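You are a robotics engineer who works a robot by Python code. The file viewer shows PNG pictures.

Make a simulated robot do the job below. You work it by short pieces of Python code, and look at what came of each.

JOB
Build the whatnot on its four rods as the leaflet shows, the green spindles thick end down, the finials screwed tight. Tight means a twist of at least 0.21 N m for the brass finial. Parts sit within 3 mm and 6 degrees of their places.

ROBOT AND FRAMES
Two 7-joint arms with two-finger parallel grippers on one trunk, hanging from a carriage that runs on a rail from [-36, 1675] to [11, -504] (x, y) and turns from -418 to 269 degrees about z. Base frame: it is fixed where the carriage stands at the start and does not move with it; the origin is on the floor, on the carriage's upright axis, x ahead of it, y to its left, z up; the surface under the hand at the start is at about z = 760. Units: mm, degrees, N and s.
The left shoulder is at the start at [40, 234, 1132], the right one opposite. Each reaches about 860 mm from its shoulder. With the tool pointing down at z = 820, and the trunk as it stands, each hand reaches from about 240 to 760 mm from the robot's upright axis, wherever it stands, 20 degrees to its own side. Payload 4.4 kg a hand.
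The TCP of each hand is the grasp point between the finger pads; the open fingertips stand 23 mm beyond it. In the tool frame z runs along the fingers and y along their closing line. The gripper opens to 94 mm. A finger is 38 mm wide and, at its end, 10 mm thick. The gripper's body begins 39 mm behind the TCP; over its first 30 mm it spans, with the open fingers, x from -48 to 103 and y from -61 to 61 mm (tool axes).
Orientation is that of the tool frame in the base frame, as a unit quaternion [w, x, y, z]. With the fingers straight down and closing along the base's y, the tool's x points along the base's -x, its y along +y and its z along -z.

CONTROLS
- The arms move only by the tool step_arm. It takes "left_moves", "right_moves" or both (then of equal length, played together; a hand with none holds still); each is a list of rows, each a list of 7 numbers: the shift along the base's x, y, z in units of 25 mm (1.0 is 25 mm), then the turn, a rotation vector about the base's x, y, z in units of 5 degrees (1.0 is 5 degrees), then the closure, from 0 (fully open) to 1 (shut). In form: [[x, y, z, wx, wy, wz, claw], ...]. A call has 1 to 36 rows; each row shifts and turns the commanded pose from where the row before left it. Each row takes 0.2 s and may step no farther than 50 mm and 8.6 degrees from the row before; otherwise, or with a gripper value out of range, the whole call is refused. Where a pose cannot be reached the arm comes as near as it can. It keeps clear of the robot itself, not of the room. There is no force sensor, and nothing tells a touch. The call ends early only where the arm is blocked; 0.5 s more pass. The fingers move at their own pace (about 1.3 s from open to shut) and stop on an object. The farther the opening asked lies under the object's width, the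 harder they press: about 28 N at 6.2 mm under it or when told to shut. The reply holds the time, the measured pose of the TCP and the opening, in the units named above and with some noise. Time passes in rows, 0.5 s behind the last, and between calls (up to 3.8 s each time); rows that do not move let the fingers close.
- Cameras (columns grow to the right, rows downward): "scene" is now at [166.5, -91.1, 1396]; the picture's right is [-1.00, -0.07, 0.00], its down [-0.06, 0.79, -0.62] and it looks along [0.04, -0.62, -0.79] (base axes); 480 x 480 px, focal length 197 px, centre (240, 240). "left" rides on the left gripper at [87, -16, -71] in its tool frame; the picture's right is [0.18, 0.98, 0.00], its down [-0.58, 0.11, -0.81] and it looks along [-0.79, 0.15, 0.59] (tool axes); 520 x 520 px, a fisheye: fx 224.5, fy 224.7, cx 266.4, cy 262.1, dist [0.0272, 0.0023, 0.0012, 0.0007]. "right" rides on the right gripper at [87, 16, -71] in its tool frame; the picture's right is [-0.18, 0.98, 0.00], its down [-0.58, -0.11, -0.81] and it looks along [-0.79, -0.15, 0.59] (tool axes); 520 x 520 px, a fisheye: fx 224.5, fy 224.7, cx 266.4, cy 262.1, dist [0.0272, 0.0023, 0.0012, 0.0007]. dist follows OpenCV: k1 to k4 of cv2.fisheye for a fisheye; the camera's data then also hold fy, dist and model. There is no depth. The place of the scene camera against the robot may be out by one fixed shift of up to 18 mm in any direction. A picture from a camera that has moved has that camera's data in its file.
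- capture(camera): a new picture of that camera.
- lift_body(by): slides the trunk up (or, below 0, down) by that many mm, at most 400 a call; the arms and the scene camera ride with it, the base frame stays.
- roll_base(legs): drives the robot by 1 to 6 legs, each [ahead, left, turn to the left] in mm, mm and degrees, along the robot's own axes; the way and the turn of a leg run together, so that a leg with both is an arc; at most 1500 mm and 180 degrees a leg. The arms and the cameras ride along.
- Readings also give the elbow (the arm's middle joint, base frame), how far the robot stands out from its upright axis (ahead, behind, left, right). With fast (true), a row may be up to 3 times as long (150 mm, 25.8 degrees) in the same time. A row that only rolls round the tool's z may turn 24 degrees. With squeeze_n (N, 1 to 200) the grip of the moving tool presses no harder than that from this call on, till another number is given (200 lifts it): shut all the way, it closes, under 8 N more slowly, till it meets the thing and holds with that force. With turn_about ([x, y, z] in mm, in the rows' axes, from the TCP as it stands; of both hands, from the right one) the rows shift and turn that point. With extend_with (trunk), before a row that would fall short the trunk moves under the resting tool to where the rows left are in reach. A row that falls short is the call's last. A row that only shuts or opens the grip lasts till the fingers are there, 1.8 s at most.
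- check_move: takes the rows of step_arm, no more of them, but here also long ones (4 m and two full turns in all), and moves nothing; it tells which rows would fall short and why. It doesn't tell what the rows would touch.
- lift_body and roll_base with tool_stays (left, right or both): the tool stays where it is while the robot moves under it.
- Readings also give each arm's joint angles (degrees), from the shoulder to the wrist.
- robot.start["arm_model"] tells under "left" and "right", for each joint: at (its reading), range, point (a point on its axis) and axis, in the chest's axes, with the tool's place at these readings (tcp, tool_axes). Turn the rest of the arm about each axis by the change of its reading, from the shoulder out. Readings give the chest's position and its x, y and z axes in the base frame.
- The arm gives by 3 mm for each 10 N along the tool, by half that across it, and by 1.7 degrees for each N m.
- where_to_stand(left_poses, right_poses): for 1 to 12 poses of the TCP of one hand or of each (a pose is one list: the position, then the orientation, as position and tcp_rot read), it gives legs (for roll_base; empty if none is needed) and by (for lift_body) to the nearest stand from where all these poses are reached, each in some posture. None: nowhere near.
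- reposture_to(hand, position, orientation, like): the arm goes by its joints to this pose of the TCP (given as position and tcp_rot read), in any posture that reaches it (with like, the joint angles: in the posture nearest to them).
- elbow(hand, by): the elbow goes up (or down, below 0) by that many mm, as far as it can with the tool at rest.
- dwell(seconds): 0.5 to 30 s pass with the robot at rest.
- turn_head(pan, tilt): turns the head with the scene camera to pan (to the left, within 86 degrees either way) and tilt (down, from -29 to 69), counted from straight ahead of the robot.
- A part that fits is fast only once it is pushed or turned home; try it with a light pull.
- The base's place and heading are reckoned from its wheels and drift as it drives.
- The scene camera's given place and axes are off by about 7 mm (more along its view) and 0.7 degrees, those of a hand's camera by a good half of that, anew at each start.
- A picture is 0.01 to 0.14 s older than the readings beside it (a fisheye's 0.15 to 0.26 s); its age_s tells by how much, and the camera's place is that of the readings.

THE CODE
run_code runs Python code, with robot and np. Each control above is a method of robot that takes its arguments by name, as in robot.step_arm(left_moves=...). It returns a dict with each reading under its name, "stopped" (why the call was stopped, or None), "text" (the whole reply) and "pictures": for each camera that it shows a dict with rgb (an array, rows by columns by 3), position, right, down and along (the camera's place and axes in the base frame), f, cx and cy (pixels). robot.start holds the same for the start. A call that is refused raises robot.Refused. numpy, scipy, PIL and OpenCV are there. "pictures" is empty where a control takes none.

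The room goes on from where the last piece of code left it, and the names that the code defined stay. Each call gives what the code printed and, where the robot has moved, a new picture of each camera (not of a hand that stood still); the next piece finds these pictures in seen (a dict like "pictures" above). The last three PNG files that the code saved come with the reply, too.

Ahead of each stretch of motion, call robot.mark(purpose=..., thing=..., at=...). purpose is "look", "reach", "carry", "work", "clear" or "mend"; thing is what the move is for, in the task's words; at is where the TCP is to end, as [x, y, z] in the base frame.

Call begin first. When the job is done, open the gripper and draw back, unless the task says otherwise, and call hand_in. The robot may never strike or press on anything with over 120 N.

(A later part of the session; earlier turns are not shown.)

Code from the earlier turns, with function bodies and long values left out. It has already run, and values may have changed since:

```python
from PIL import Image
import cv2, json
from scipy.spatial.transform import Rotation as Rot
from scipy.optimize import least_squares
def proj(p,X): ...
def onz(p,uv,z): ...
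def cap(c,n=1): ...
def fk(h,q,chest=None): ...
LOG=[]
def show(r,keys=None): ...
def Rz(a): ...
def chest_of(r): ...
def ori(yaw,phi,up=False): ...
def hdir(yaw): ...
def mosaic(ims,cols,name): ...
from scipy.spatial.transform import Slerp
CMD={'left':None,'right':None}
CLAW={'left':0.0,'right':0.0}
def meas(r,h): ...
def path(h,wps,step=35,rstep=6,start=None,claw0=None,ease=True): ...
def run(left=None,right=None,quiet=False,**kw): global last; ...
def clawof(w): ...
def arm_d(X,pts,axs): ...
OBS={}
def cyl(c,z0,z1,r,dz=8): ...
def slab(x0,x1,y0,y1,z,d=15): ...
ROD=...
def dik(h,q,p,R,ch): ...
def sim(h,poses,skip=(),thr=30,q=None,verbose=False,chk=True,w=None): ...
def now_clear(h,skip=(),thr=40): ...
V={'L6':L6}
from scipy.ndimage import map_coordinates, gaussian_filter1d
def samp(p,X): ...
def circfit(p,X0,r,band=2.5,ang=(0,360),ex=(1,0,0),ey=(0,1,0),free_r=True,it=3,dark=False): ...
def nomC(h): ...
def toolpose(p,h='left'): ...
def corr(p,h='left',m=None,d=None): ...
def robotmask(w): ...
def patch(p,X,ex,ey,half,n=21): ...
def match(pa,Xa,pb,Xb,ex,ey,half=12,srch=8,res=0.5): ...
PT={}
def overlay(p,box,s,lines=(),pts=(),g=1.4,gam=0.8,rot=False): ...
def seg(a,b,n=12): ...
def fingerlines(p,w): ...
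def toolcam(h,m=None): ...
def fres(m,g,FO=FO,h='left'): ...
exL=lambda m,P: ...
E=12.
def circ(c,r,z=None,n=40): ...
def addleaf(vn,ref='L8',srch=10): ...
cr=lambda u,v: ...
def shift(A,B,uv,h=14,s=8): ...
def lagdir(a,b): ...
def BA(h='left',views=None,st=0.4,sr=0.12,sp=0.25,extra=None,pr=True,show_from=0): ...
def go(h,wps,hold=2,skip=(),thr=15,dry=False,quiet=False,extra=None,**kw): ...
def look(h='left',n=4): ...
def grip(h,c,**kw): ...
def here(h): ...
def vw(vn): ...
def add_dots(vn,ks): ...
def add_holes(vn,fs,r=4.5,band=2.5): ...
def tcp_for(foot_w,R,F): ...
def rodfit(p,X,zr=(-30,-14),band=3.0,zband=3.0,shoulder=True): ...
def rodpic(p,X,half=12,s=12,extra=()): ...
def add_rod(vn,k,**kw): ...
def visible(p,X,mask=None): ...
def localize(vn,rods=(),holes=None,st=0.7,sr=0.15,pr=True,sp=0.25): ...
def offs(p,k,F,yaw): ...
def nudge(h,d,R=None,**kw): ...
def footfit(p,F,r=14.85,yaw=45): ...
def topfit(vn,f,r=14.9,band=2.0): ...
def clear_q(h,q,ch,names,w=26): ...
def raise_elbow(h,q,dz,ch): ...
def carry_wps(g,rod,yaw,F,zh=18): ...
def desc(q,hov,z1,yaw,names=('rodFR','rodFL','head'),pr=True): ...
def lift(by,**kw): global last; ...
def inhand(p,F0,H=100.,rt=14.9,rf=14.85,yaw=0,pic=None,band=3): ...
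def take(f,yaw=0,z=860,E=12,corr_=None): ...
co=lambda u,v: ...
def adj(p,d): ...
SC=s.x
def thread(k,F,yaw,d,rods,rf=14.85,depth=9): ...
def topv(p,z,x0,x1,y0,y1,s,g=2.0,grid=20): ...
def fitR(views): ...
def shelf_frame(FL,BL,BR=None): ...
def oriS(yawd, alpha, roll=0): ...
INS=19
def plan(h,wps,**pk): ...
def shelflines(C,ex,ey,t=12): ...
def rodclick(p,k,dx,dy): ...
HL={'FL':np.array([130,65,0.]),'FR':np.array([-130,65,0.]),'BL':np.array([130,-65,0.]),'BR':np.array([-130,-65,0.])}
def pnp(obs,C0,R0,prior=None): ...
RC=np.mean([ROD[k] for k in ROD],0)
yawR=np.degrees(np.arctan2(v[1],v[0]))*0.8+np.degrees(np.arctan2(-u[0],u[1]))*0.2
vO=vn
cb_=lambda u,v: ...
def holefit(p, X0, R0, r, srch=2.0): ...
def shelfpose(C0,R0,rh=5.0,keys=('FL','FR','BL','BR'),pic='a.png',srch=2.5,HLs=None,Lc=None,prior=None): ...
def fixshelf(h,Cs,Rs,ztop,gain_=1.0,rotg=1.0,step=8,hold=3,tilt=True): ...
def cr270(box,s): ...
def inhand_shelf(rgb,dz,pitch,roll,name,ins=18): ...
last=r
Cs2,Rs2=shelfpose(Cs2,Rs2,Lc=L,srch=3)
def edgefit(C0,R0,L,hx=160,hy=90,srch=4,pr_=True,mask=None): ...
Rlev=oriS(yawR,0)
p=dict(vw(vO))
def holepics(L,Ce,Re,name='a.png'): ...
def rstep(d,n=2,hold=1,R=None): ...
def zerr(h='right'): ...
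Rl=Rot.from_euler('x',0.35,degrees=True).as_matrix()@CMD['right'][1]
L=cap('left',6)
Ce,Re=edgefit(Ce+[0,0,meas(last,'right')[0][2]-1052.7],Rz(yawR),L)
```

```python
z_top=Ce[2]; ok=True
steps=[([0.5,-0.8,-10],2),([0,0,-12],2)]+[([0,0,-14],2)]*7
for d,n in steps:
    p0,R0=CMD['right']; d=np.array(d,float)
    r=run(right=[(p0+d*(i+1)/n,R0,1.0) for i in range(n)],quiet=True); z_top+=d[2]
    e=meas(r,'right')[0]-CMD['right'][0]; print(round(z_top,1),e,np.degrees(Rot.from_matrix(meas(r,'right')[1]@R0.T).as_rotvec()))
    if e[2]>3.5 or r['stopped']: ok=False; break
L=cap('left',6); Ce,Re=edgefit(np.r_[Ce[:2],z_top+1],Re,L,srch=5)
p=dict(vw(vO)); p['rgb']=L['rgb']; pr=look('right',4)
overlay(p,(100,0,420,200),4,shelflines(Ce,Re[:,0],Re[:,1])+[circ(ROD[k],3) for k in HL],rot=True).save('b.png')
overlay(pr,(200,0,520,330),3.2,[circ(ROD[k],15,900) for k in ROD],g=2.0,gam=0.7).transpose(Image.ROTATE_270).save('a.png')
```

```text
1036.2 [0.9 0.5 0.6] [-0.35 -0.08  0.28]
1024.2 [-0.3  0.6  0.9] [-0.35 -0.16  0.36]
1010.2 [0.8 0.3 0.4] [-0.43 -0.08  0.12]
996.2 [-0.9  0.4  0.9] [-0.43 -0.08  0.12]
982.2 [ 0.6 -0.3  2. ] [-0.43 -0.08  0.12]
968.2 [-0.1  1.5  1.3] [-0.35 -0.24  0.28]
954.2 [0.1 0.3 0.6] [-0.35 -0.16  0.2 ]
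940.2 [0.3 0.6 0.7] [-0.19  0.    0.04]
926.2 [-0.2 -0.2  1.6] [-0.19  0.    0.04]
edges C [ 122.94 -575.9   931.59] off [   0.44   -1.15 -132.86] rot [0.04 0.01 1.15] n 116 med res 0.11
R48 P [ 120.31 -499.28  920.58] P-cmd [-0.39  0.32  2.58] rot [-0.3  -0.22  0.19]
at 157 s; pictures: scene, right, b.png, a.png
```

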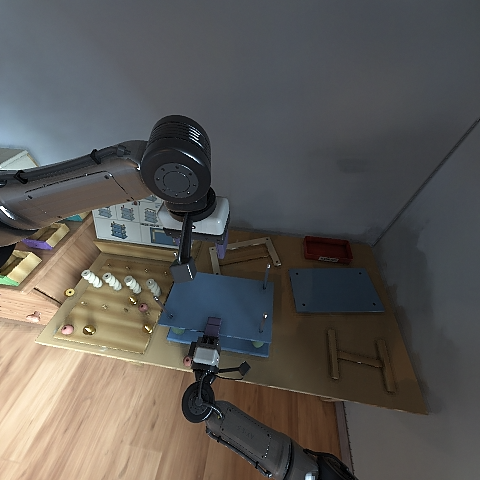

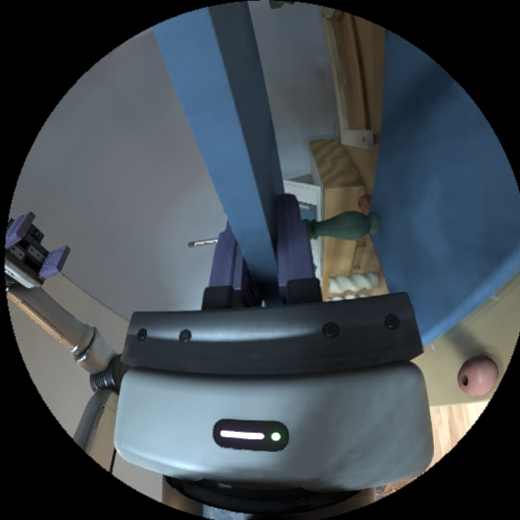

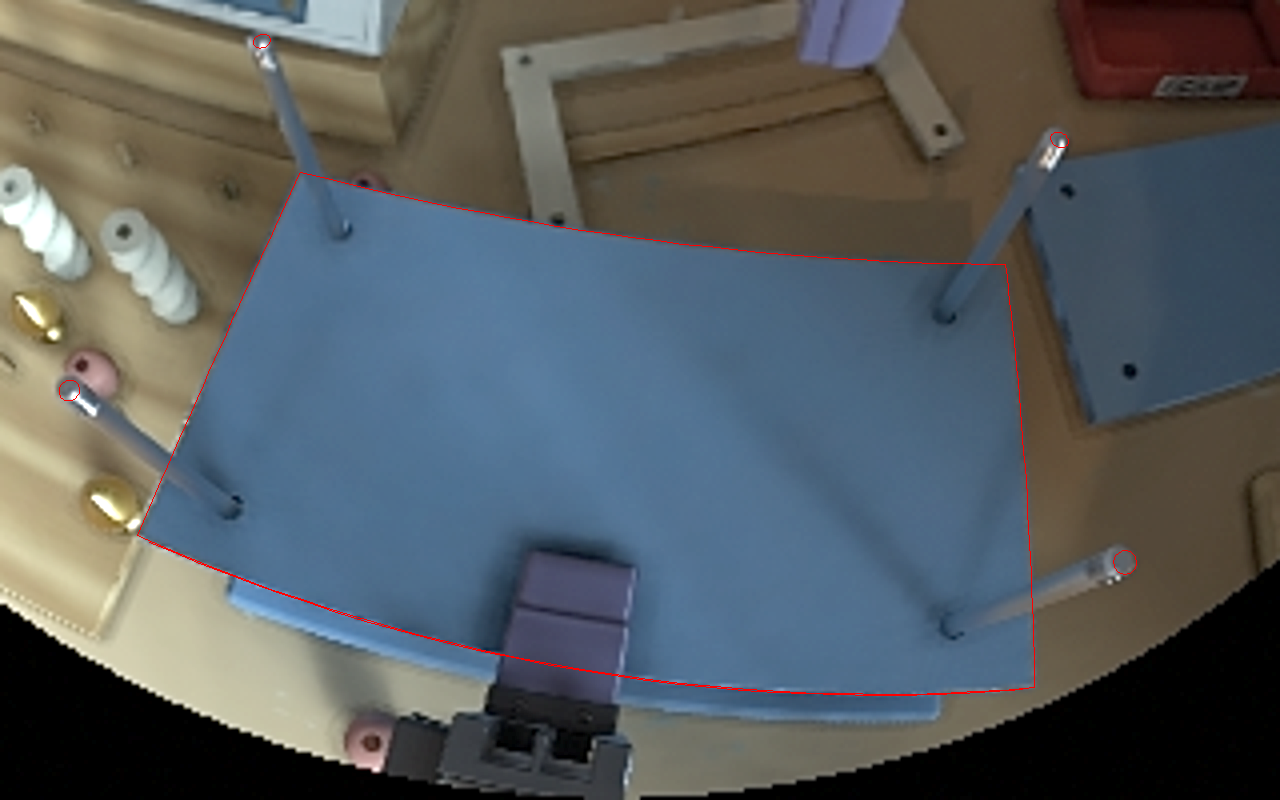

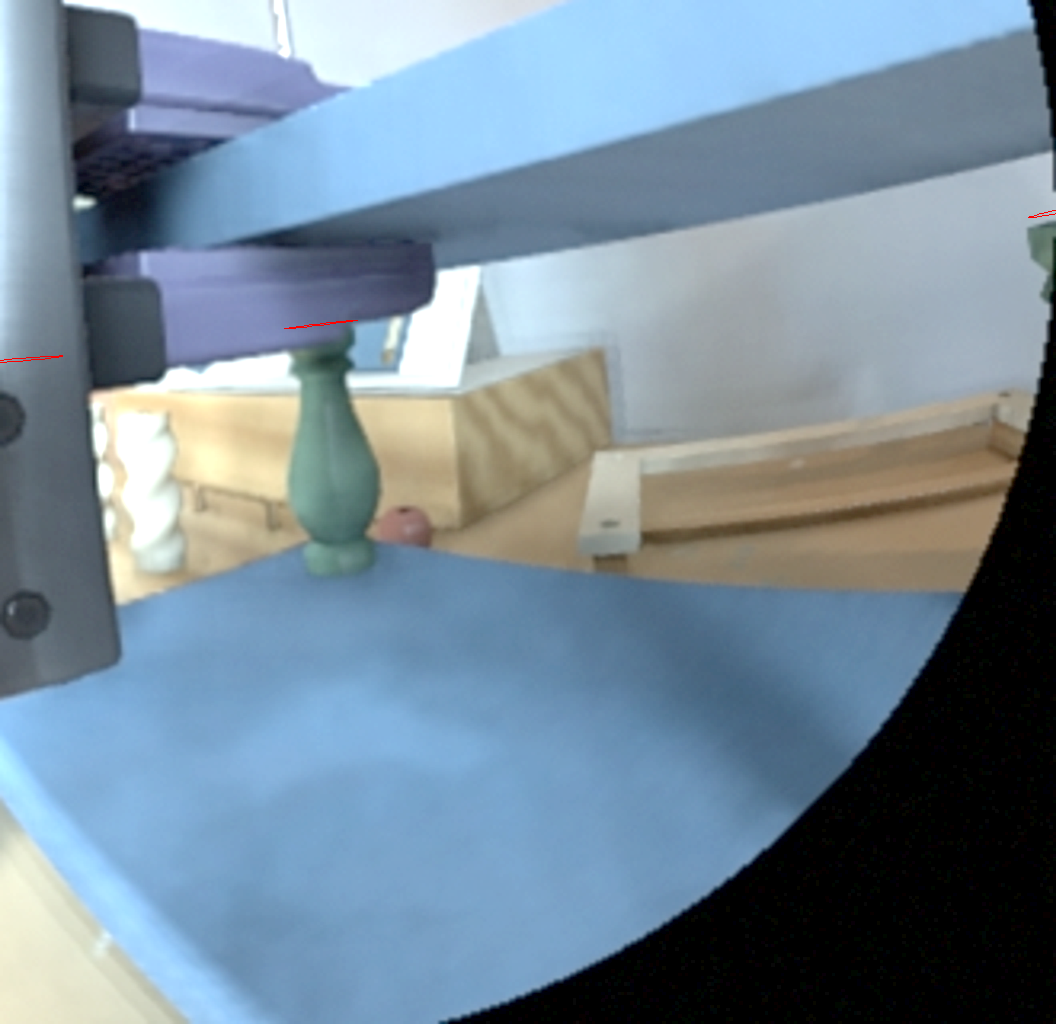

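```python
r=rstep([0,0,-13.6],n=3,hold=2)
L=cap('left',6); Ce,Re=edgefit(np.r_[Ce[:2],913],Re,L,srch=3)
p=dict(vw(vO)); p['rgb']=L['rgb']
Sx=cap('scene',8); Sc=adj(Sx,SC)
topv(Sc,782,-520,-100,-900,-400,2.2,g=2.2).save('a.png')
topv(vw('L42'),790,280,760,-680,-380,2.6,g=1.1).save('b.png')
```

```text
right t 158.4 stop None pos [ 121.5 -499.2  906.7] err [0.8 0.4 2.3] rot err [-0.35  0.08  0.12] w 11.8 q [16.5, -1.8, -72.0, 93.6, -71.5, -72.6, -10.6] elb [-194.3, -235.9, 879.7]
edges C [ 123.23 -576.52  912.81] off [   0.73   -1.77 -151.64] rot [0.02 0.19 1.06] n 116 med res 0.11
at 158 s; pictures: scene, right, a.png, b.png
```

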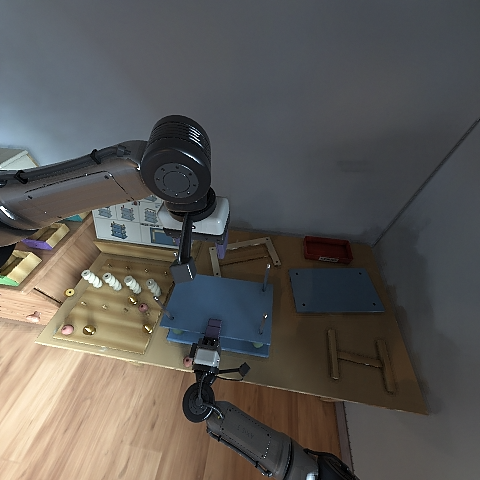

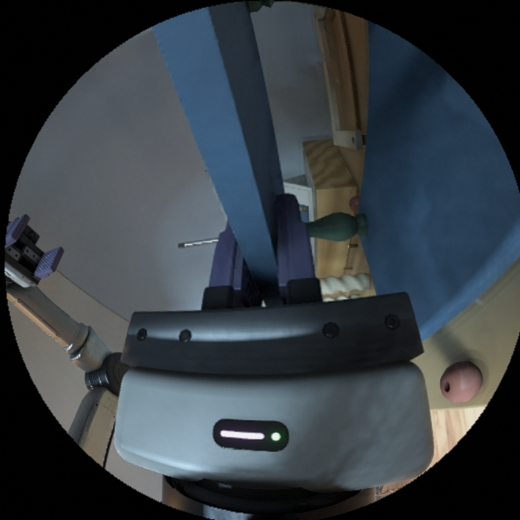

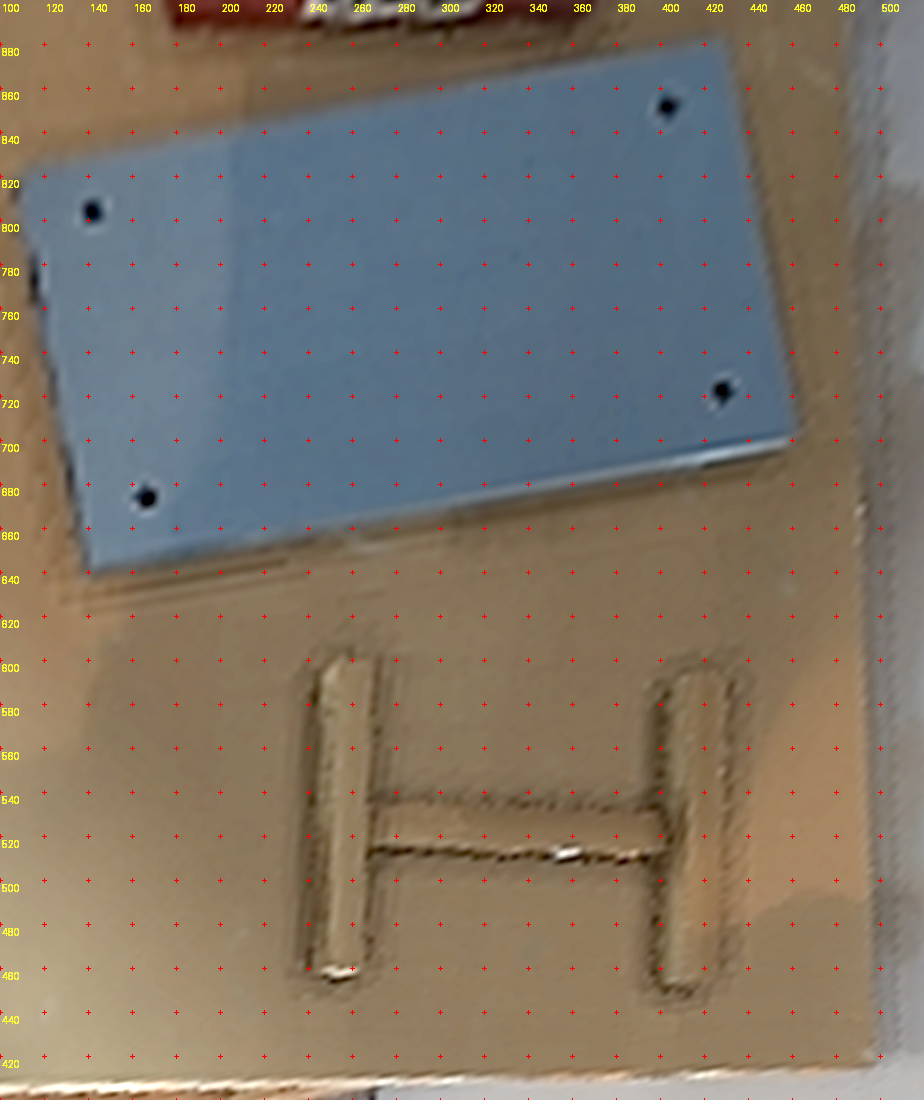

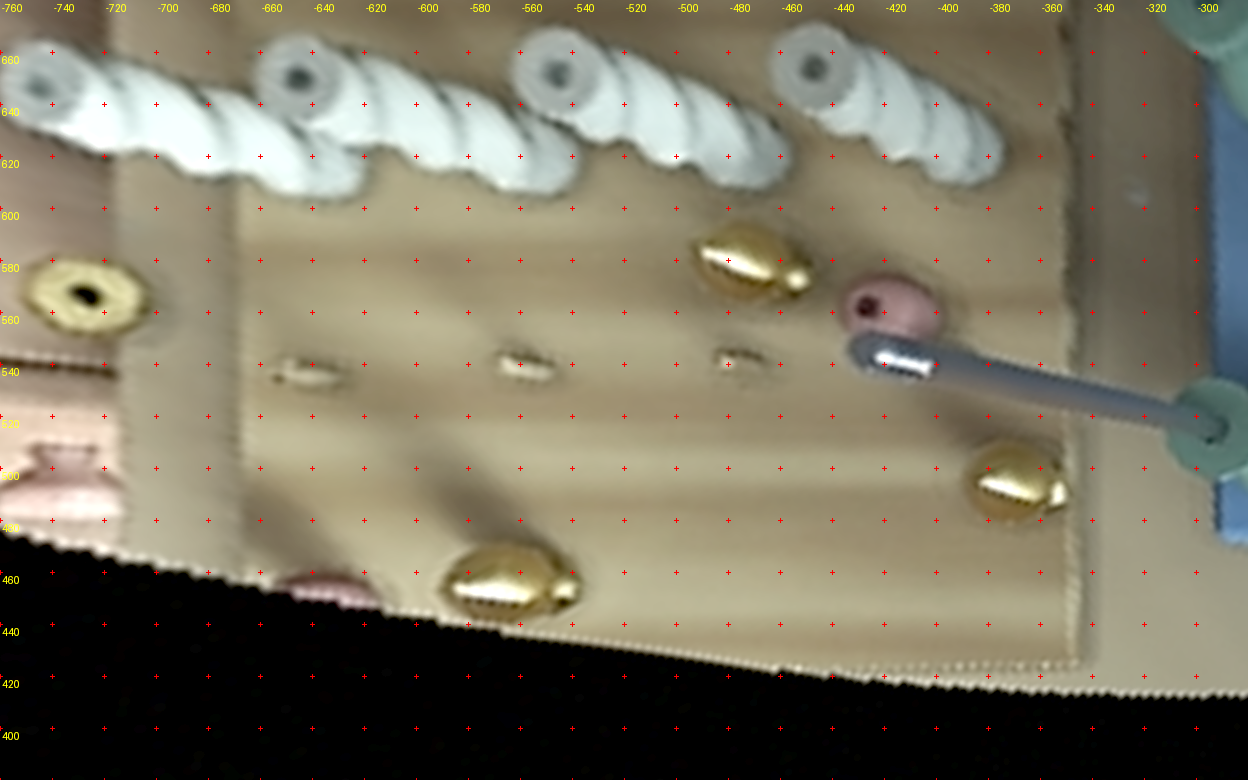

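```python
robot.mark(purpose='clear',thing='first shelf',at=[120,-445,907])
r=grip('right',clawof(40))
L=cap('left',6); pp=dict(vw(vO)); pp['rgb']=L['rgb']
mosaic([rodpic(pp,ROD[k],half=10,s=18) for k in ['FR','BR','FL','BL']],4,'b.png')
def shelfobs(C,ex,ey): return np.array([C+a*ex+b*ey-[0,0,c] for a in np.linspace(-160,160,33) for b in np.linspace(-90,90,19) for c in (0,12)])
OBS['shelfA']=shelfobs(np.r_[RC[:2],912],Rz(yawR)[:,0],Rz(yawR)[:,1])
ex2,ey2=shelf_frame(PT['s2FL'],PT['s2BL']); v=(PT['s2FL']+PT['s2BL']-PT['s2FR']-PT['s2BR']); yaw2=np.degrees(np.arctan2(v[1],v[0]))*0.6+0.4*np.degrees(np.arctan2(ex2[1],ex2[0]))
ex2,ey2=Rz(yaw2)[:,0],Rz(yaw2)[:,1]
C2=(PT['s2FL']+PT['s2BL'])/2-130*ex2; print(C2,yaw2)
OBS['shelf2']=shelfobs(C2,ex2,ey2)
OBS['stand']=np.vstack([slab(-268,-246,-602,-456,782,6),slab(-429,-407,-598,-450,782,6),slab(-407,-268,-540,-514,772,6)])
G2=C2+(90-INS)*ey2; G2[2]=816.3
pre2=G2+ey2*(INS+23+10)
park=pre2+[0,15,90]
for k,c in {'f1':(369,-493),'f2':(474,-578),'f3':(566,-455)}.items(): OBS[k]=cyl(c,770,812,15)
for k,c in {'bC':(420,-560),'bD':(646,-444),'bA':(197,-427),'bB':(311,-739)}.items(): OBS[k]=cyl(c,765,800,15)
b=here('right')+Rz(yawR)[:,1]*55
wr=[(b,None,None,20),([20,-435,925],None),([-140,-455,925],oriS(5,3),clawof(60)),(park,oriS(yaw2,8),clawof(74))]
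go('right',wr,dry=True,step=35)
pre=PT['w1']-E*hdir(0); pre[2]=898
wl=[([330,-585,1140],ori(0,62)),([395,-605,1000],ori(0,48)),(pre+[0,0,25],ori(0,45)),(pre,None,None,20)]
go('left',wl+[(pre-[0,0,49],None)],dry=True,step=40)
```

```text
right t 159.8 stop None pos [ 121.8 -500.5  903.8] err [ 1.1 -0.9 -0.6] rot err [-0.35  0.08 -0.04] w 40.1 q [16.5, -1.8, -72.0, 93.4, -71.6, -72.6, -10.4] elb [-194.3, -235.9, 879.7]
[-279.11 -756.97  794.05] 10.336503850235285
rows 20 ik err 0.0 q end [ 23.  56. -57. 107. -46. -35.  14.] elbow [-532. -226. 1029.] close: [((-57.9, 16), ('elbow', 'wall')), ((-53.9, 16), ('upper', 'wall')), ((-40.9, 16), ('fore2', 'wall')), ((12.3, 0), ('finger', 'shelfA')), ((17.0, 17), ('fore', 'wall'))]
every row is in reach
rows 17 ik err 0.0 q end [ 58.  66. -94. 102.  15. -37.  80.] elbow [ 564. -278. 1135.] close: [((10.5, 16), ('cam', 'f1')), ((11.8, 13), ('finger', 'w1')), ((28.1, 14), ('body', 'w1')), ((28.2, 14), ('bracket', 'f1')), ((28.8, 16), ('finger', 'w2'))]
every row is in reach
at 160 s; pictures: scene, right, b.png
```

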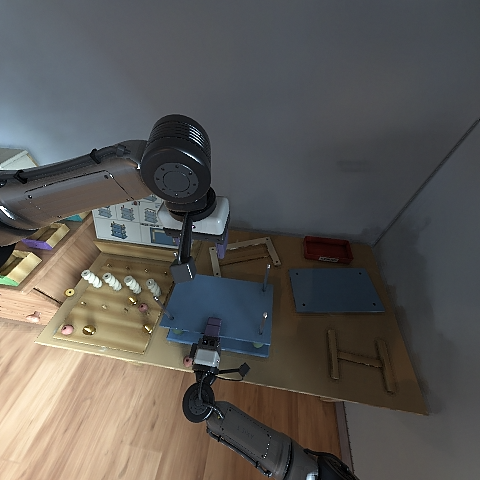

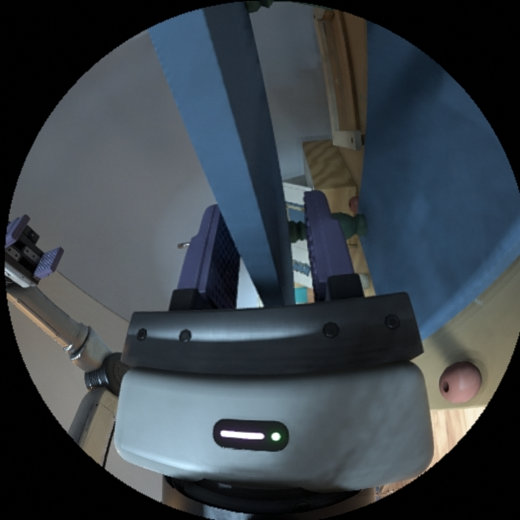

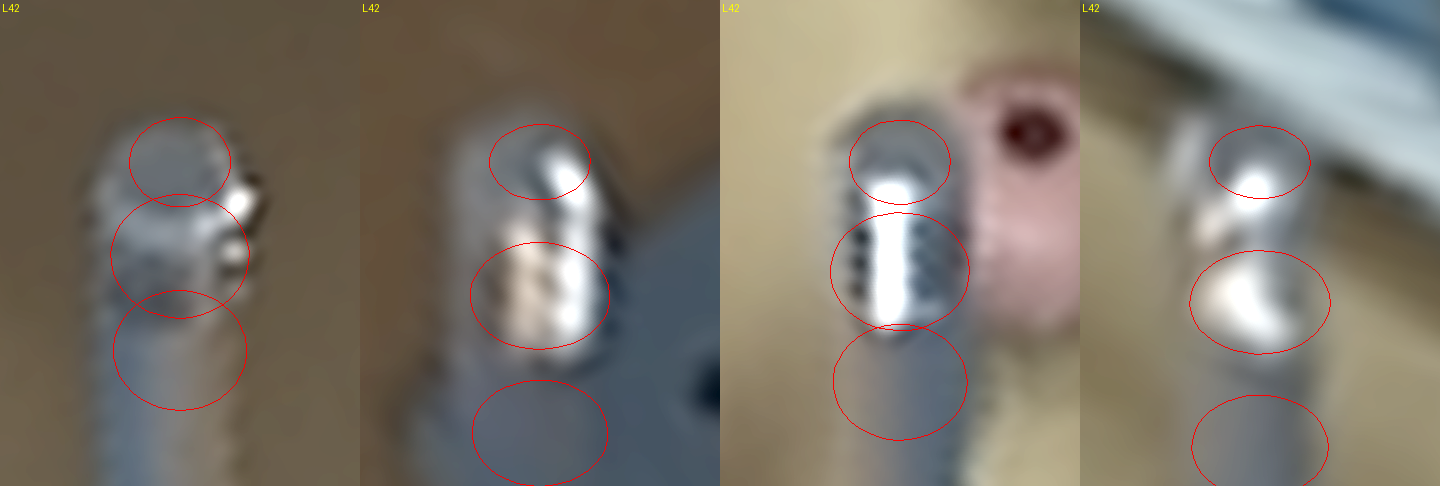

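```python
po=vw(vO); sh=[]
for k in ROD:
    X=ROD[k]-[0,0,25]; uv=proj(po,X); s_,c_=shift(V[vO],L,uv,h=9,s=4); d=onz(po,uv+s_,X[2])-X; sh.append(d); print(k,s_,round(c_,2),d)
print('bg',[shift(V[vO],L,proj(po,PT[f]),h=8,s=3)[0] for f in ['rh2','rh3','s2BR','w2','w3']])
ch=chest_of(last); q=np.array(last['right_joint angles'])
pa=plan('right',wr[:2]+[([-90,-445,925],oriS(4,2))]); 
for p_,R_,c_ in pa: q,e=dik('right',q,p_,R_,ch)
print(q.round(),fk('right',q,ch)[2][3])
for dz in (-30,-50,-70):
    q2=raise_elbow('right',q,dz,ch); print(dz,q2.round(),fk('right',q2,ch)[2][3])
    sim('right',path('right',[(park,oriS(yaw2,8),clawof(74)),(pre2,None),(G2,None)],start=pa[-1][:2]),q=q2,chk=False,thr=60,skip=['table','shelf2','stand'])
```

```text
FR [0.8 0.2] 0.89 [ 0.89 -0.28  0.  ]
BR [0.2 0.6] 0.95 [ 0.16 -0.96  0.  ]
FL [0.4 0.4] 0.97 [ 0.68 -0.23  0.  ]
BL [0.4 0.4] 0.77 [ 0.89 -0.49  0.  ]
bg [array([0.2, 0.4]), array([0.2, 0.6]), array([0.4, 0.2]), array([0.2, 0.2]), array([0.2, 0.2])]
[  9.  33. -69. 128. -65. -71. -10.] [-410.93 -183.01  907.11]
-30 [-11.  21. -46. 128. -67. -49. -21.] [-348.63  -76.46  877.81]
rows 13 ik err 0.0 q end [ 12.  27. -24.  81. -53.  -6.  -7.] elbow [-394. -218.  907.] close: [((-16.8, 7), ('elbow', 'wall')), ((-12.8, 7), ('upper', 'wall')), ((0.2, 7), ('fore2', 'wall')), ((44.2, 0), ('finger', 'shelfA')), ((49.8, 7), ('fore', 'wall'))]
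-50 [-15.  17. -41. 128. -67. -43. -25.] [-321.66  -48.47  874.78]
rows 13 ik err 0.0 q end [ 11.  26. -22.  81. -44.  -5. -17.] elbow [-388. -216.  904.] close: [((-5.6, 7), ('elbow', 'wall')), ((-1.6, 7), ('upper', 'wall')), ((11.4, 7), ('fore2', 'wall')), ((44.2, 0), ('finger', 'shelfA')), ((58.2, 7), ('fore', 'wall'))]
-70 [-15.  17. -41. 128. -67. -43. -25.] [-321.66  -48.47  874.78]
rows 13 ik err 0.0 q end [ 11.  26. -22.  81. -44.  -5. -17.] elbow [-388. -216.  904.] close: [((-5.6, 7), ('elbow', 'wall')), ((-1.6, 7), ('upper', 'wall')), ((11.4, 7), ('fore2', 'wall')), ((44.2, 0), ('finger', 'shelfA')), ((58.2, 7), ('fore', 'wall'))]
at 160 s; pictures: none, as the robot has not moved
```

```python
for k in ROD: ROD[k]=ROD[k]+[0.4,-0.3,0]; PT['rod'+k]=ROD[k].copy()
RC=np.mean([ROD[k] for k in ROD],0)
def trace(h,q,poses,ch,every=2):
    for i,(p_,R_,c_) in enumerate(poses):
        q,e=dik(h,q,p_,R_,ch)
        if i%every==0 or i==len(poses)-1: print('   ',p_.round(),q.round(),fk(h,q,ch)[2][3].round(),round(e,1))
    return q
q=np.array(last['right_joint angles'])
pa=plan('right',[(b,None,None,20),([40,-440,922],None)])
q=trace('right',q,pa,ch)
for dz in (-15,-30):
    q2=raise_elbow('right',q,dz,ch); print(dz,q2.round(),fk('right',q2,ch)[2][3])
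pa2=plan('right',[([-90,-450,922],oriS(4,2))],start=pa[-1][:2]); q=trace('right',q,pa2,ch)
q2=raise_elbow('right',q,-50,ch); print('after drop',q2.round(),fk('right',q2,ch)[2][3])
trace('right',q2,plan('right',[([-190,-520,915],oriS(8,6)),(park,oriS(yaw2,8)),(pre2,None),(G2,None)],start=pa2[-1][:2]),ch,1)
```

```text
[ 121. -491.  904.] [ 16.  -2. -72.  94. -72. -73. -11.] [-194. -232.  876.] 0.0
    [ 120. -458.  904.] [ 13.  -1. -75.  98. -74. -76. -12.] [-198. -213.  870.] 0.0
    [  84. -442.  912.] [ 11.   4. -75. 105. -74. -76. -14.] [-233. -201.  866.] 0.0
    [  41. -439.  921.] [ 10.  11. -74. 113. -72. -76. -16.] [-274. -196.  867.] 0.0
-15 [ -1.   6. -63. 113. -78. -63. -19.] [-247.68 -130.86  857.37]
-30 [ -1.   6. -63. 113. -78. -63. -19.] [-247.68 -130.86  857.37]
    [  25. -441.  921.] [ 10.  13. -73. 115. -71. -75. -16.] [-291. -195.  869.] 0.0
    [ -40. -446.  921.] [ 10.  24. -71. 123. -67. -73. -13.] [-359. -190.  885.] 0.0
    [ -89. -449.  921.] [  9.  32. -69. 127. -64. -70. -10.] [-410. -185.  907.] 0.0
after drop [-15.  16. -40. 127. -67. -42. -25.] [-317.31  -49.04  873.62]
    [-103. -459.  920.] [-14.  18. -38. 127. -63. -41. -26.] [-332.  -58.  876.] 0.0
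    [-132. -479.  918.] [-12.  23. -35. 127. -56. -40. -26.] [-361.  -75.  882.] 0.0
    [-160. -499.  916.] [ -9.  27. -33. 126. -49. -39. -26.] [-390.  -91.  892.] 0.0
    [-188. -519.  914.] [ -7.  32. -31. 124. -43. -37. -25.] [-417. -107.  905.] 0.0
    [-214. -542.  912.] [ -4.  35. -29. 121. -39. -34. -23.] [-436. -123.  916.] 0.0
    [-240. -565.  910.] [ -2.  38. -28. 118. -36. -31. -22.] [-452. -138.  927.] 0.0
    [-265. -588.  908.] [  1.  40. -28. 114. -32. -28. -21.] [-466. -153.  939.] 0.0
    [-291. -612.  906.] [  4.  43. -27. 109. -30. -24. -20.] [-477. -168.  950.] 0.0
    [-300. -624.  884.] [  4.  40. -26. 104. -32. -19. -19.] [-465. -171.  941.] 0.0
    [-300. -630.  850.] [  3.  35. -23.  97. -37. -13. -18.] [-438. -167.  920.] 0.0
    [-300. -635.  816.] [  3.  28. -19.  90. -43.  -6. -18.] [-403. -165.  900.] 0.0
    [-294. -669.  816.] [  8.  27. -21.  84. -43.  -5. -19.] [-393. -199.  901.] 0.0
    [-291. -686.  816.] [ 11.  26. -22.  81. -43.  -5. -19.] [-387. -215.  903.] 0.0
at 160 s; pictures: none, as the robot has not moved
```

```python
wr=[(b,None,None,20),([30,-435,922],None),([-110,-440,925],oriS(4,3),clawof(60))]
pl_=plan('left',wl,step=40); pr_=plan('right',wr,step=30); print(len(pl_),len(pr_))
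robot.mark(purpose='reach',thing='white spindle (left hand; the right hand draws clear)',at=[399,-617,849])
n=len(pr_)-3
r=run(left=pl_[:n],right=pr_[:n])
if r['stopped'] is None and r['right_elbow'][0]>-400:
    a=pl_[n:]; b_=pr_[n:]; m=max(len(a),len(b_))+2
    r=run(left=a+[a[-1]]*(m-len(a)),right=b_+[b_[-1]]*(m-len(b_)))
p=look()
overlay(p,(100,0,480,300),3.5,[circ(PT['w%d'%i],14.5) for i in (1,2,3)],g=1.2,rot=True).save('a.png')
```

```text
14 12
left t 162.1 stop None pos [ 371.3 -599.7 1040.4] err [-2.89 -0.46 -2.64] rot err [-0.04 -0.1  -0.31] w 58.5 q [78.8, 74.4, -88.6, 120.5, 51.5, -59.5, 56.8] elb [587.3, -253.4, 1208.8]
right t 162.1 stop None pos [ -38.3 -437.3  923.9] err [-0.4  -0.57  1.02] rot err [-0.51 -0.47  0.22] w 49.9 q [9.2, 23.9, -71.8, 123.0, -68.6, -73.9, -13.0] elb [-356.9, -185.7, 883.5]
left t 163.6 stop None pos [ 396.8 -614.6  898.4] err [-1.08  2.49 -0.2 ] rot err [-0.15 -0.05 -0.33] w 58.5 q [61.7, 69.6, -93.0, 107.6, 21.8, -40.0, 74.1] elb [573.8, -269.2, 1158.6]
right t 163.6 stop None pos [-108.3 -439.7  923.1] err [ 0.77 -0.42 -1.31] rot err [-0.48 -0.28 -0.28] w 59.8 q [7.6, 35.8, -68.2, 129.1, -64.8, -70.2, -8.3] elb [-429.6, -173.3, 919.8]
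L49 P [ 396.18 -616.38  898.49] P-cmd [-1.7   0.71 -0.11] rot [-0.09  0.01 -0.27]
at 164 s; pictures: scene, right, left, a.png
```

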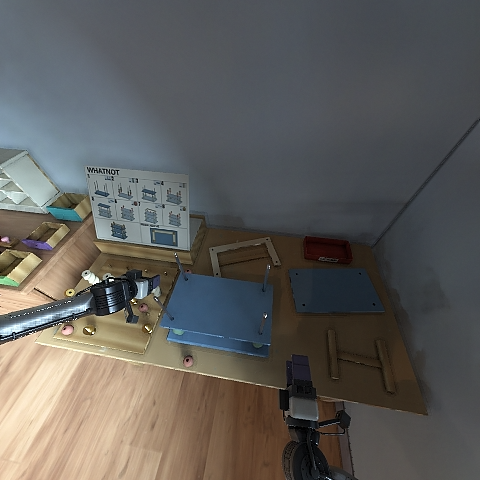

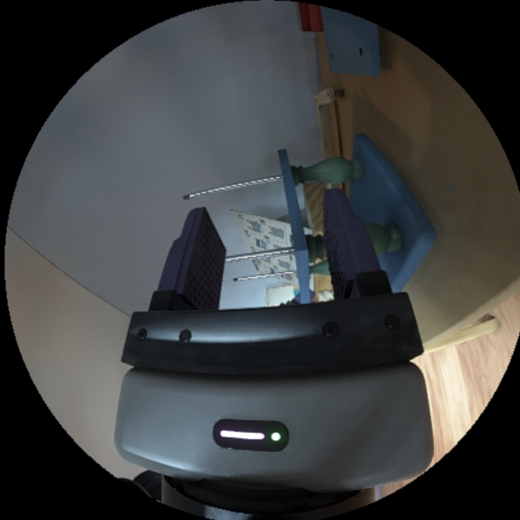

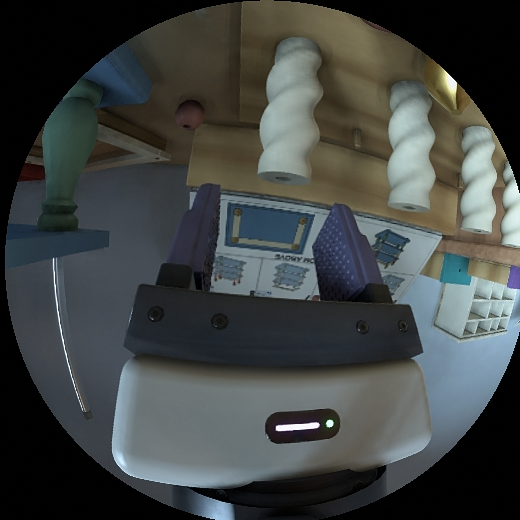

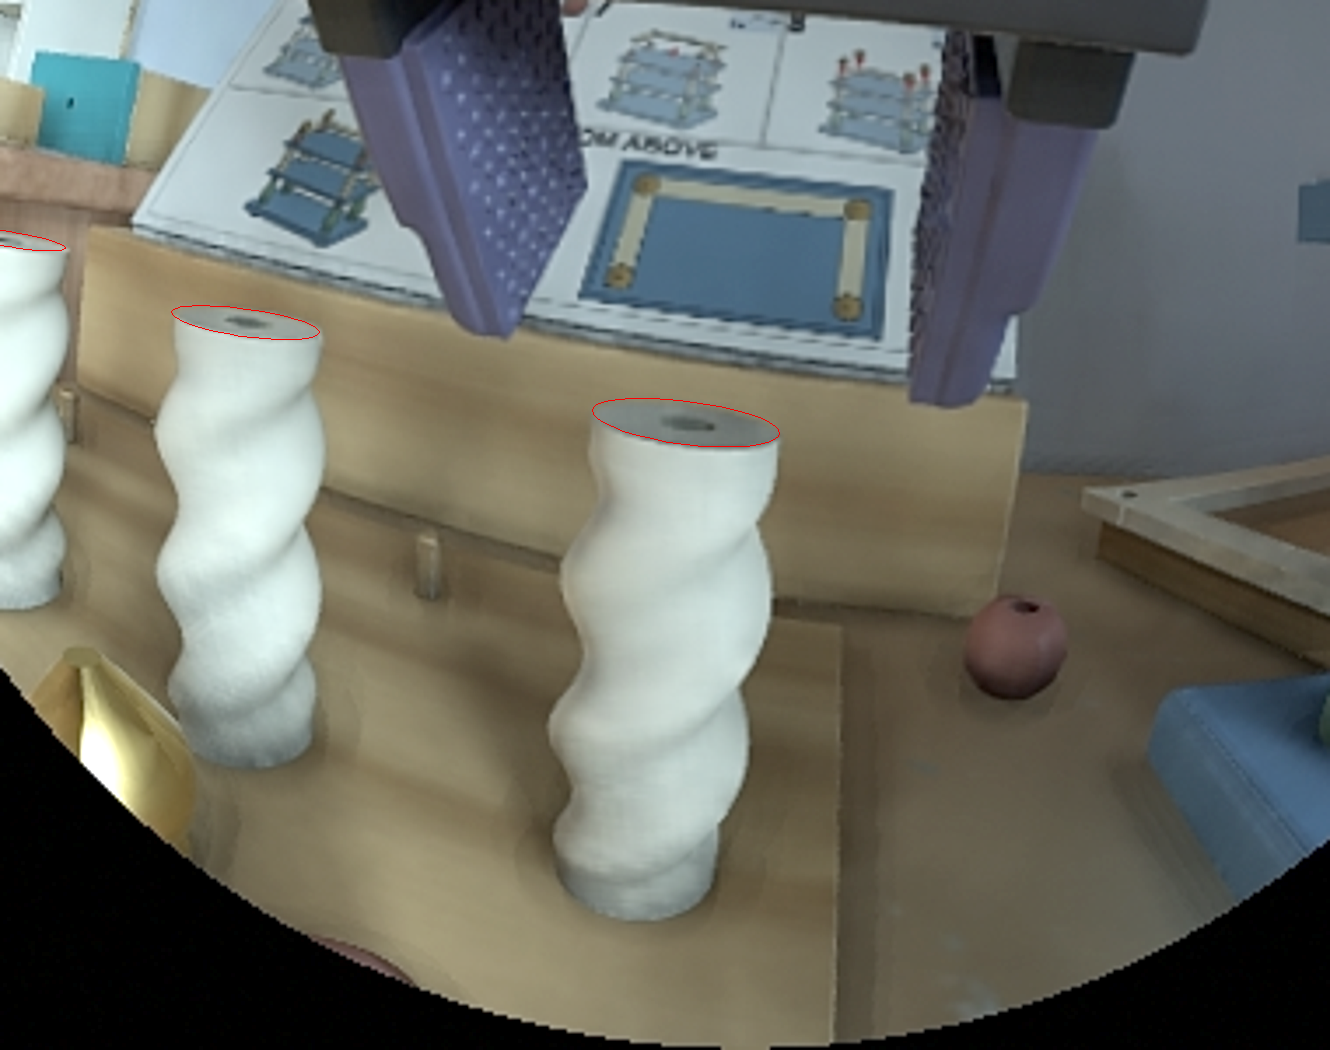

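```python
r=robot.elbow(hand='right',by=-60); last=r; LOG.append(r); show(r,['right_p','right_e','right_j','stands'])
vn=p['name']; topfit(vn,'w1',r=14.5); topfit(vn,'w2',r=14.5); add_dots(vn,[0,1,2]); p,_=localize(vn,holes=[])
for H in (88,90,92):
    X,rr,e=circfit(p,PT['w1']-[0,0,H],14.5,band=3,ang=(15,155)); print(H,X-PT['w1'],rr,e)
print(PT['w1'])
def take2(p,f,yaw=0,dz=-11.,E=12):
    g=PT[f]-E*hdir(yaw)+[0,0,dz]
    go('left',[(here('left')+(g-p['P']),ori(yaw,45))],step=20,hold=0); grip('left',1.0); OBS.pop(f)
    g=here('left')
    go('left',[(g+[0,0,30],None,None,12),(g+[0,0,70],None,None,20)],hold=1); return g
g=take2(p,'w1')
p=look()
FW0=ori(0,45).T@np.array([0.6,-12,-79.])
F=inhand(p,FW0,H=90,rt=14.5,rf=14.5,pic='a.png'); print(F,FW0)
```

```text
stopped: None
  right_position [-108.2, -440.1, 923.5]
  right_joint angles [-15.9, 20.6, -40.2, 129.3, -66.5, -43.9, -22.7]
  right_elbow [-342.8, -47.8, 884.9]
  stands out [559.0, 113.0, 645.0, 424.0]
L49 w1 [-0.53  1.65  0.  ] 14.33 0.4
L49 w2 [-1.06  0.16  0.  ] 14.53 0.47
L49 0 [-0.47  0.24 -0.42] 5.7 0.39
L49 1 [-0.45  0.12 -0.22] 5.27 0.26
L49 2 [-0.66  0.2  -0.34] 5.65 0.48
L49 d [0.19 0.55 0.45 0.02 0.07 0.08] {'w1': [-0.1, 0.2], 'w2': [0.2, -0.1], 'dot0': [0.0, 0.1], 'dot1': [-0.0, -0.2], 'dot2': [-0.0, 0.1]}
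88 [ -0.32   2.67 -88.  ] 14.244611866298056 0.24518827913652505
90 [  0.05   0.64 -90.  ] 14.50834348683518 0.24363261379102952
92 [  0.41  -1.35 -92.  ] 14.73686780117194 0.23948805585584726
[ 398.98 -628.79  860.53]
left t 166.2 stop None pos [ 400.2 -617.5  847.5] err [-0.28  0.54 -1.69] rot err [-0.08 -0.12 -0.3 ] w 58.5 q [56.9, 66.1, -93.8, 101.5, 14.3, -36.1, 79.9] elb [565.1, -277.6, 1134.1]
left t 167.4 stop None pos [ 400.  -617.2  847.4] err [-0.48  0.84 -1.79] rot err [ 0.03 -0.08 -0.41] w 31.5 q [56.9, 66.1, -93.8, 101.5, 14.4, -36.2, 79.9] elb [565.1, -277.6, 1134.1]
left t 169.0 stop None pos [ 399.9 -616.7  918.2] err [-0.58  1.34 -0.99] rot err [ 0.03 -0.08 -0.41] w 31.5 q [63.8, 71.1, -92.5, 109.4, 25.5, -41.1, 71.1] elb [580.1, -262.5, 1163.6]
L50 P [ 399.33 -616.76  919.17] P-cmd [-1.16  1.28 -0.02] rot [-0.13 -0.04 -0.24]
dz 1.7 foot shift [-0.22  0.65  0.  ] r free 14.51 0.08 0.09
[46.63  0.38 62.68] [47.38  0.6  64.35]
at 169 s; pictures: scene, left, a.png
```

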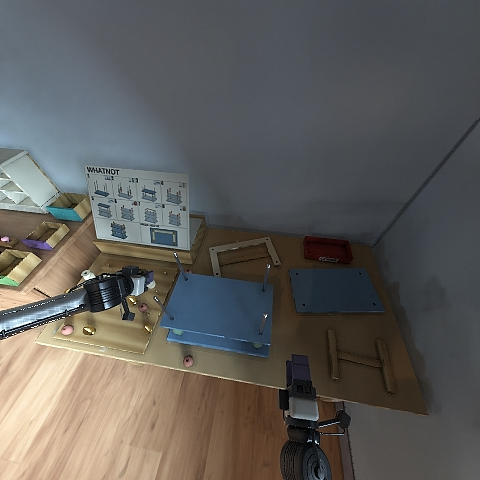

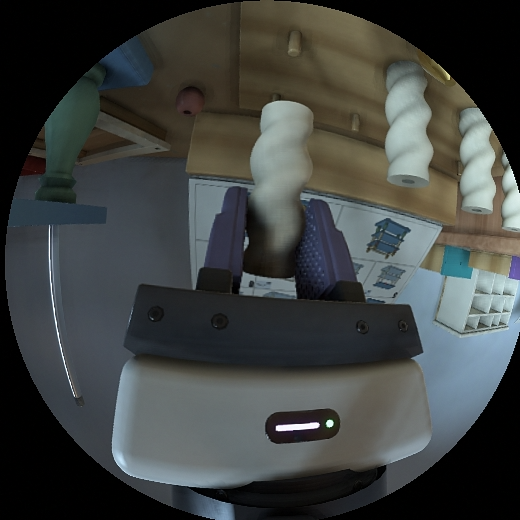

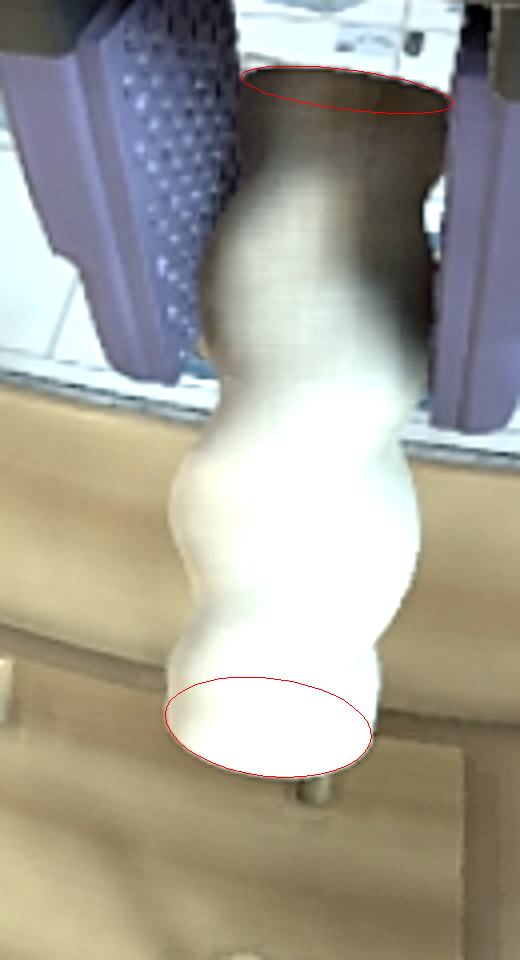

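```python
HOLES=['rh1','rh2','rh3','rh4','s2BL','s2FL','s2BR','s2FR']
RM=np.zeros((520,520),'u1'); cv2.circle(RM,(266,262),250,1,-1); cv2.fillPoly(RM,[np.array([[100,282],[195,262],[212,182],[243,182],[243,92],[322,92],[332,196],[368,285],[430,290],[450,520],[100,520]])],0)
robot.mark(purpose='carry',thing='white spindle',at=[262,-629,990])
def hover(k,F,yaw,via,step=34,zh=18,rods=None,dry=False):
    Rp=ori(yaw,45); hov=tcp_for(ROD[k]+[0,0,zh],Rp,F)
    w=via+[(hov+[28,0,8],Rp),(hov+[0,0,6],Rp,None,15),(hov,Rp,None,8)]
    if dry: return go('left',w+[(hov-[0,0,170],None)],dry=True,step=step,skip=['rod'+k],thr=40)
    go('left',w,step=step)
    p=look(); p,ims=localize(p['name'],rods or [k]); F=inhand(p,F,H=90,rt=14.5,rf=14.5,yaw=yaw); d=offs(p,k,F,yaw)
    mosaic(ims,4,'a.png'); return F,d
via=[(g+[0,0,130],None,None,28),(g+[-30,-5,250],ori(15,45)),([325,-628,1168],ori(35,45))]
hover('BL',F,45,via,dry=True)
F2,d=hover('BL',F,45,via,rods=['BL','BR']); print(F2-F)
```

```text
rows 22 ik err 0.0 q end [ 75.  64. -92. 110.  74. -33.   6.] elbow [ 557. -315. 1182.] close: [((29.4, 18), ('body', 'rodFL'))]
every row is in reach
left t 172.5 stop None pos [ 258.8 -629.  1159.6] err [-2.08  0.36 -0.9 ] rot err [-0.03  0.02 -0.2 ] w 31.5 q [90.4, 65.8, -83.8, 113.7, 89.8, -50.9, 4.2] elb [561.6, -312.2, 1238.2]
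L51 P [ 259.9  -629.03 1159.57] P-cmd [-0.98  0.33 -0.93] rot [-0.01  0.12 -0.15]
L51 d [ 1.39 -1.5   0.5  -0.01  0.03 -0.03] {'rh2': [0.0, -0.1], 'rh3': [-0.2, 0.0], 's2BL': [0.1, 0.1], 'rodBL': [0.1, 0.1], 'rodBR': [0.0, -0.0]}
dz -0.15 foot shift [-0.13 -0.15  0.  ] r free 14.58 0.08 0.08
foot-rod [-1.05 -1.63 18.05] depth 1.89 side -0.41
[-0.03  0.02  0.24]
at 173 s; pictures: scene, left, a.png
```

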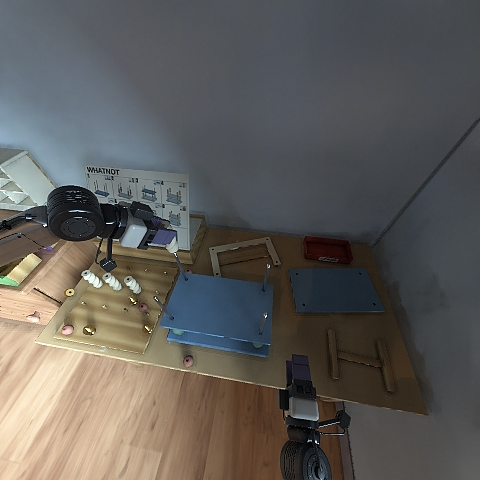

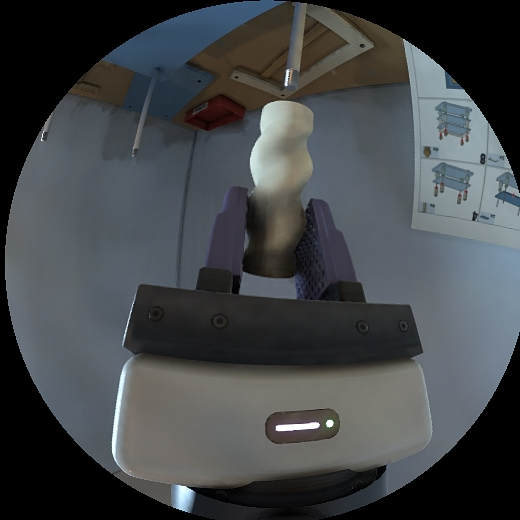

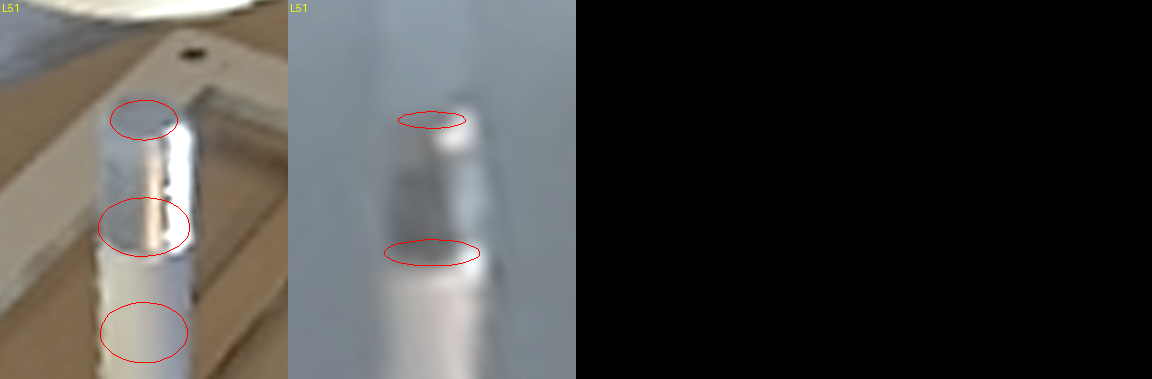

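```python
def thread2(k,F,yaw,d,rods,rf=14.5,zfoot=912.6):
    nudge('left',[-d[0],-d[1],7-d[2]],step=8)
    p=look(); p,ims=localize(p['name'],rods); d=offs(p,k,F,yaw)
    if np.hypot(*d[:2])>1.7: print('not aligned'); return False
    z0=zerr('left')
    nudge('left',[-0.7*d[0],-0.7*d[1],-8-d[2]],step=6,hold=1); dz=-8
    p=look(); s,rr,e=footfit(p,F,r=rf,yaw=yaw)
    if np.linalg.norm(s)>1.6 or zerr('left')-z0>3: print('not on'); return False
    nudge('left',[0,0,-12],step=6,hold=1)
    p=look(); s,rr,e=footfit(p,F,r=rf,yaw=yaw); d=offs(p,k,F,yaw)
    if np.linalg.norm(s)>2 or zerr('left')-z0>3: print('caught'); return False
    r=nudge('left',[0,0,zfoot-(ROD[k][2]+d[2])],step=20,hold=1)
    p=look(); s,rr,e=footfit(p,F,r=rf,yaw=yaw); print('foot z',(p['P']+p['R']@F)[2])
    return r['stopped'] is None and np.linalg.norm(s)<3
ok=thread2('BL',F2,45,d,['BL','BR']); print(ok)
```

```text
left t 173.4 stop None pos [ 260.6 -625.3 1148.9] err [-1.33  2.44 -0.55] rot err [-0.03  0.02 -0.2 ] w 31.5 q [89.1, 66.3, -84.2, 114.4, 88.6, -49.7, 4.4] elb [563.6, -306.2, 1235.7]
L52 P [ 261.32 -626.69 1147.83] P-cmd [-0.61  1.05 -1.62] rot [-0.03  0.14 -0.02]
L52 d [ 0.88 -1.34  0.76 -0.01 -0.   -0.12] {'rh2': [-0.1, -0.0], 'rodBL': [0.1, 0.1], 'rodBR': [-0.1, -0.0]}
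foot-rod [-0.13  0.85  6.58] depth -0.51 side 0.69
left t 174.6 stop None pos [ 259.7 -625.4 1134.7] err [-2.32  2.93 -0.17] rot err [-0.03  0.02 -0.2 ] w 31.5 q [87.5, 66.3, -84.7, 114.4, 87.2, -48.2, 4.4] elb [566.7, -307.3, 1230.7]
L53 P [ 261.93 -626.84 1134.24] P-cmd [-0.08  1.49 -0.63] rot [-0.15  0.08 -0.13]
foot moved in hand [-0.08 -0.07  0.  ] 14.59 0.08
left t 175.5 stop None pos [ 261.4 -625.9 1129.3] err [-0.62  2.43  6.43] rot err [-0.4   0.53 -0.26] w 31.5 q [88.5, 66.8, -86.8, 114.6, 87.4, -46.3, 4.1] elb [567.8, -303.2, 1231.9]
L54 P [ 262.44 -626.58 1129.97] P-cmd [0.42 1.75 7.1 ] rot [-0.41  0.6  -0.13]
foot moved in hand [0.16 0.17 0.  ] 14.47 0.1
foot-rod [ -0.5    1.8  -11.93] depth -0.92 side 1.62
caught
False
at 176 s; pictures: scene, left
```

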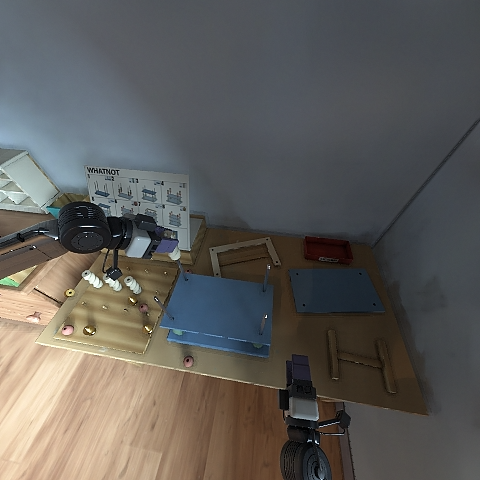

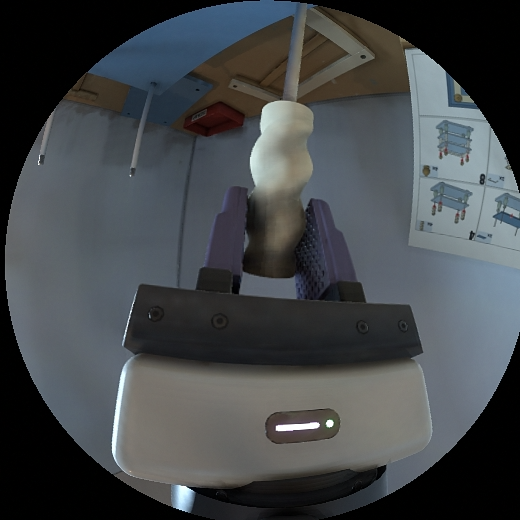

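```python
def side_only(vn,k,F,yaw,zr=(-50,-28),holes=None):
    p,_=localize(vn,['BR'] if k=='BL' else [],holes=holes,pr=True)
    X,rr=rodfit(p,ROD[k],zr=zr,shoulder=False)
    f=p['P']+p['R']@F; Xf,r2,e=circfit(p,f,14.5,band=2,ang=(90-yaw-75,90-yaw+65),free_r=False)
    print('rod seen - map',X-ROD[k],'foot - rod seen',(Xf-X),'depth',round((Xf-X)@hdir(yaw),2),'side',round((Xf-X)@hdir(yaw+90),2)); return Xf-X
for v_ in ('L53','L54'): side_only(v_,'BL',F2,45)
```

```text
L53 d [ 0.01 -0.71 -0.14  0.04  0.06  0.15] {'rh2': [-0.1, -0.0], 'rodBR': [0.2, 0.0]}
rod seen - map [-0.86  0.6   0.  ] foot - rod seen [ 0.53  0.61 -7.91] depth -0.8 side 0.06
L54 d [ 0.25 -0.58 -0.22  0.07 -0.1   0.08] {'rh2': [0.0, 0.0], 'rh3': [-0.1, -0.2], 'rodBR': [0.2, 0.0]}
rod seen - map [-0.78  0.55  0.  ] foot - rod seen [  0.77   0.88 -12.17] depth -1.17 side 0.08
at 176 s; pictures: none, as the robot has not moved
```

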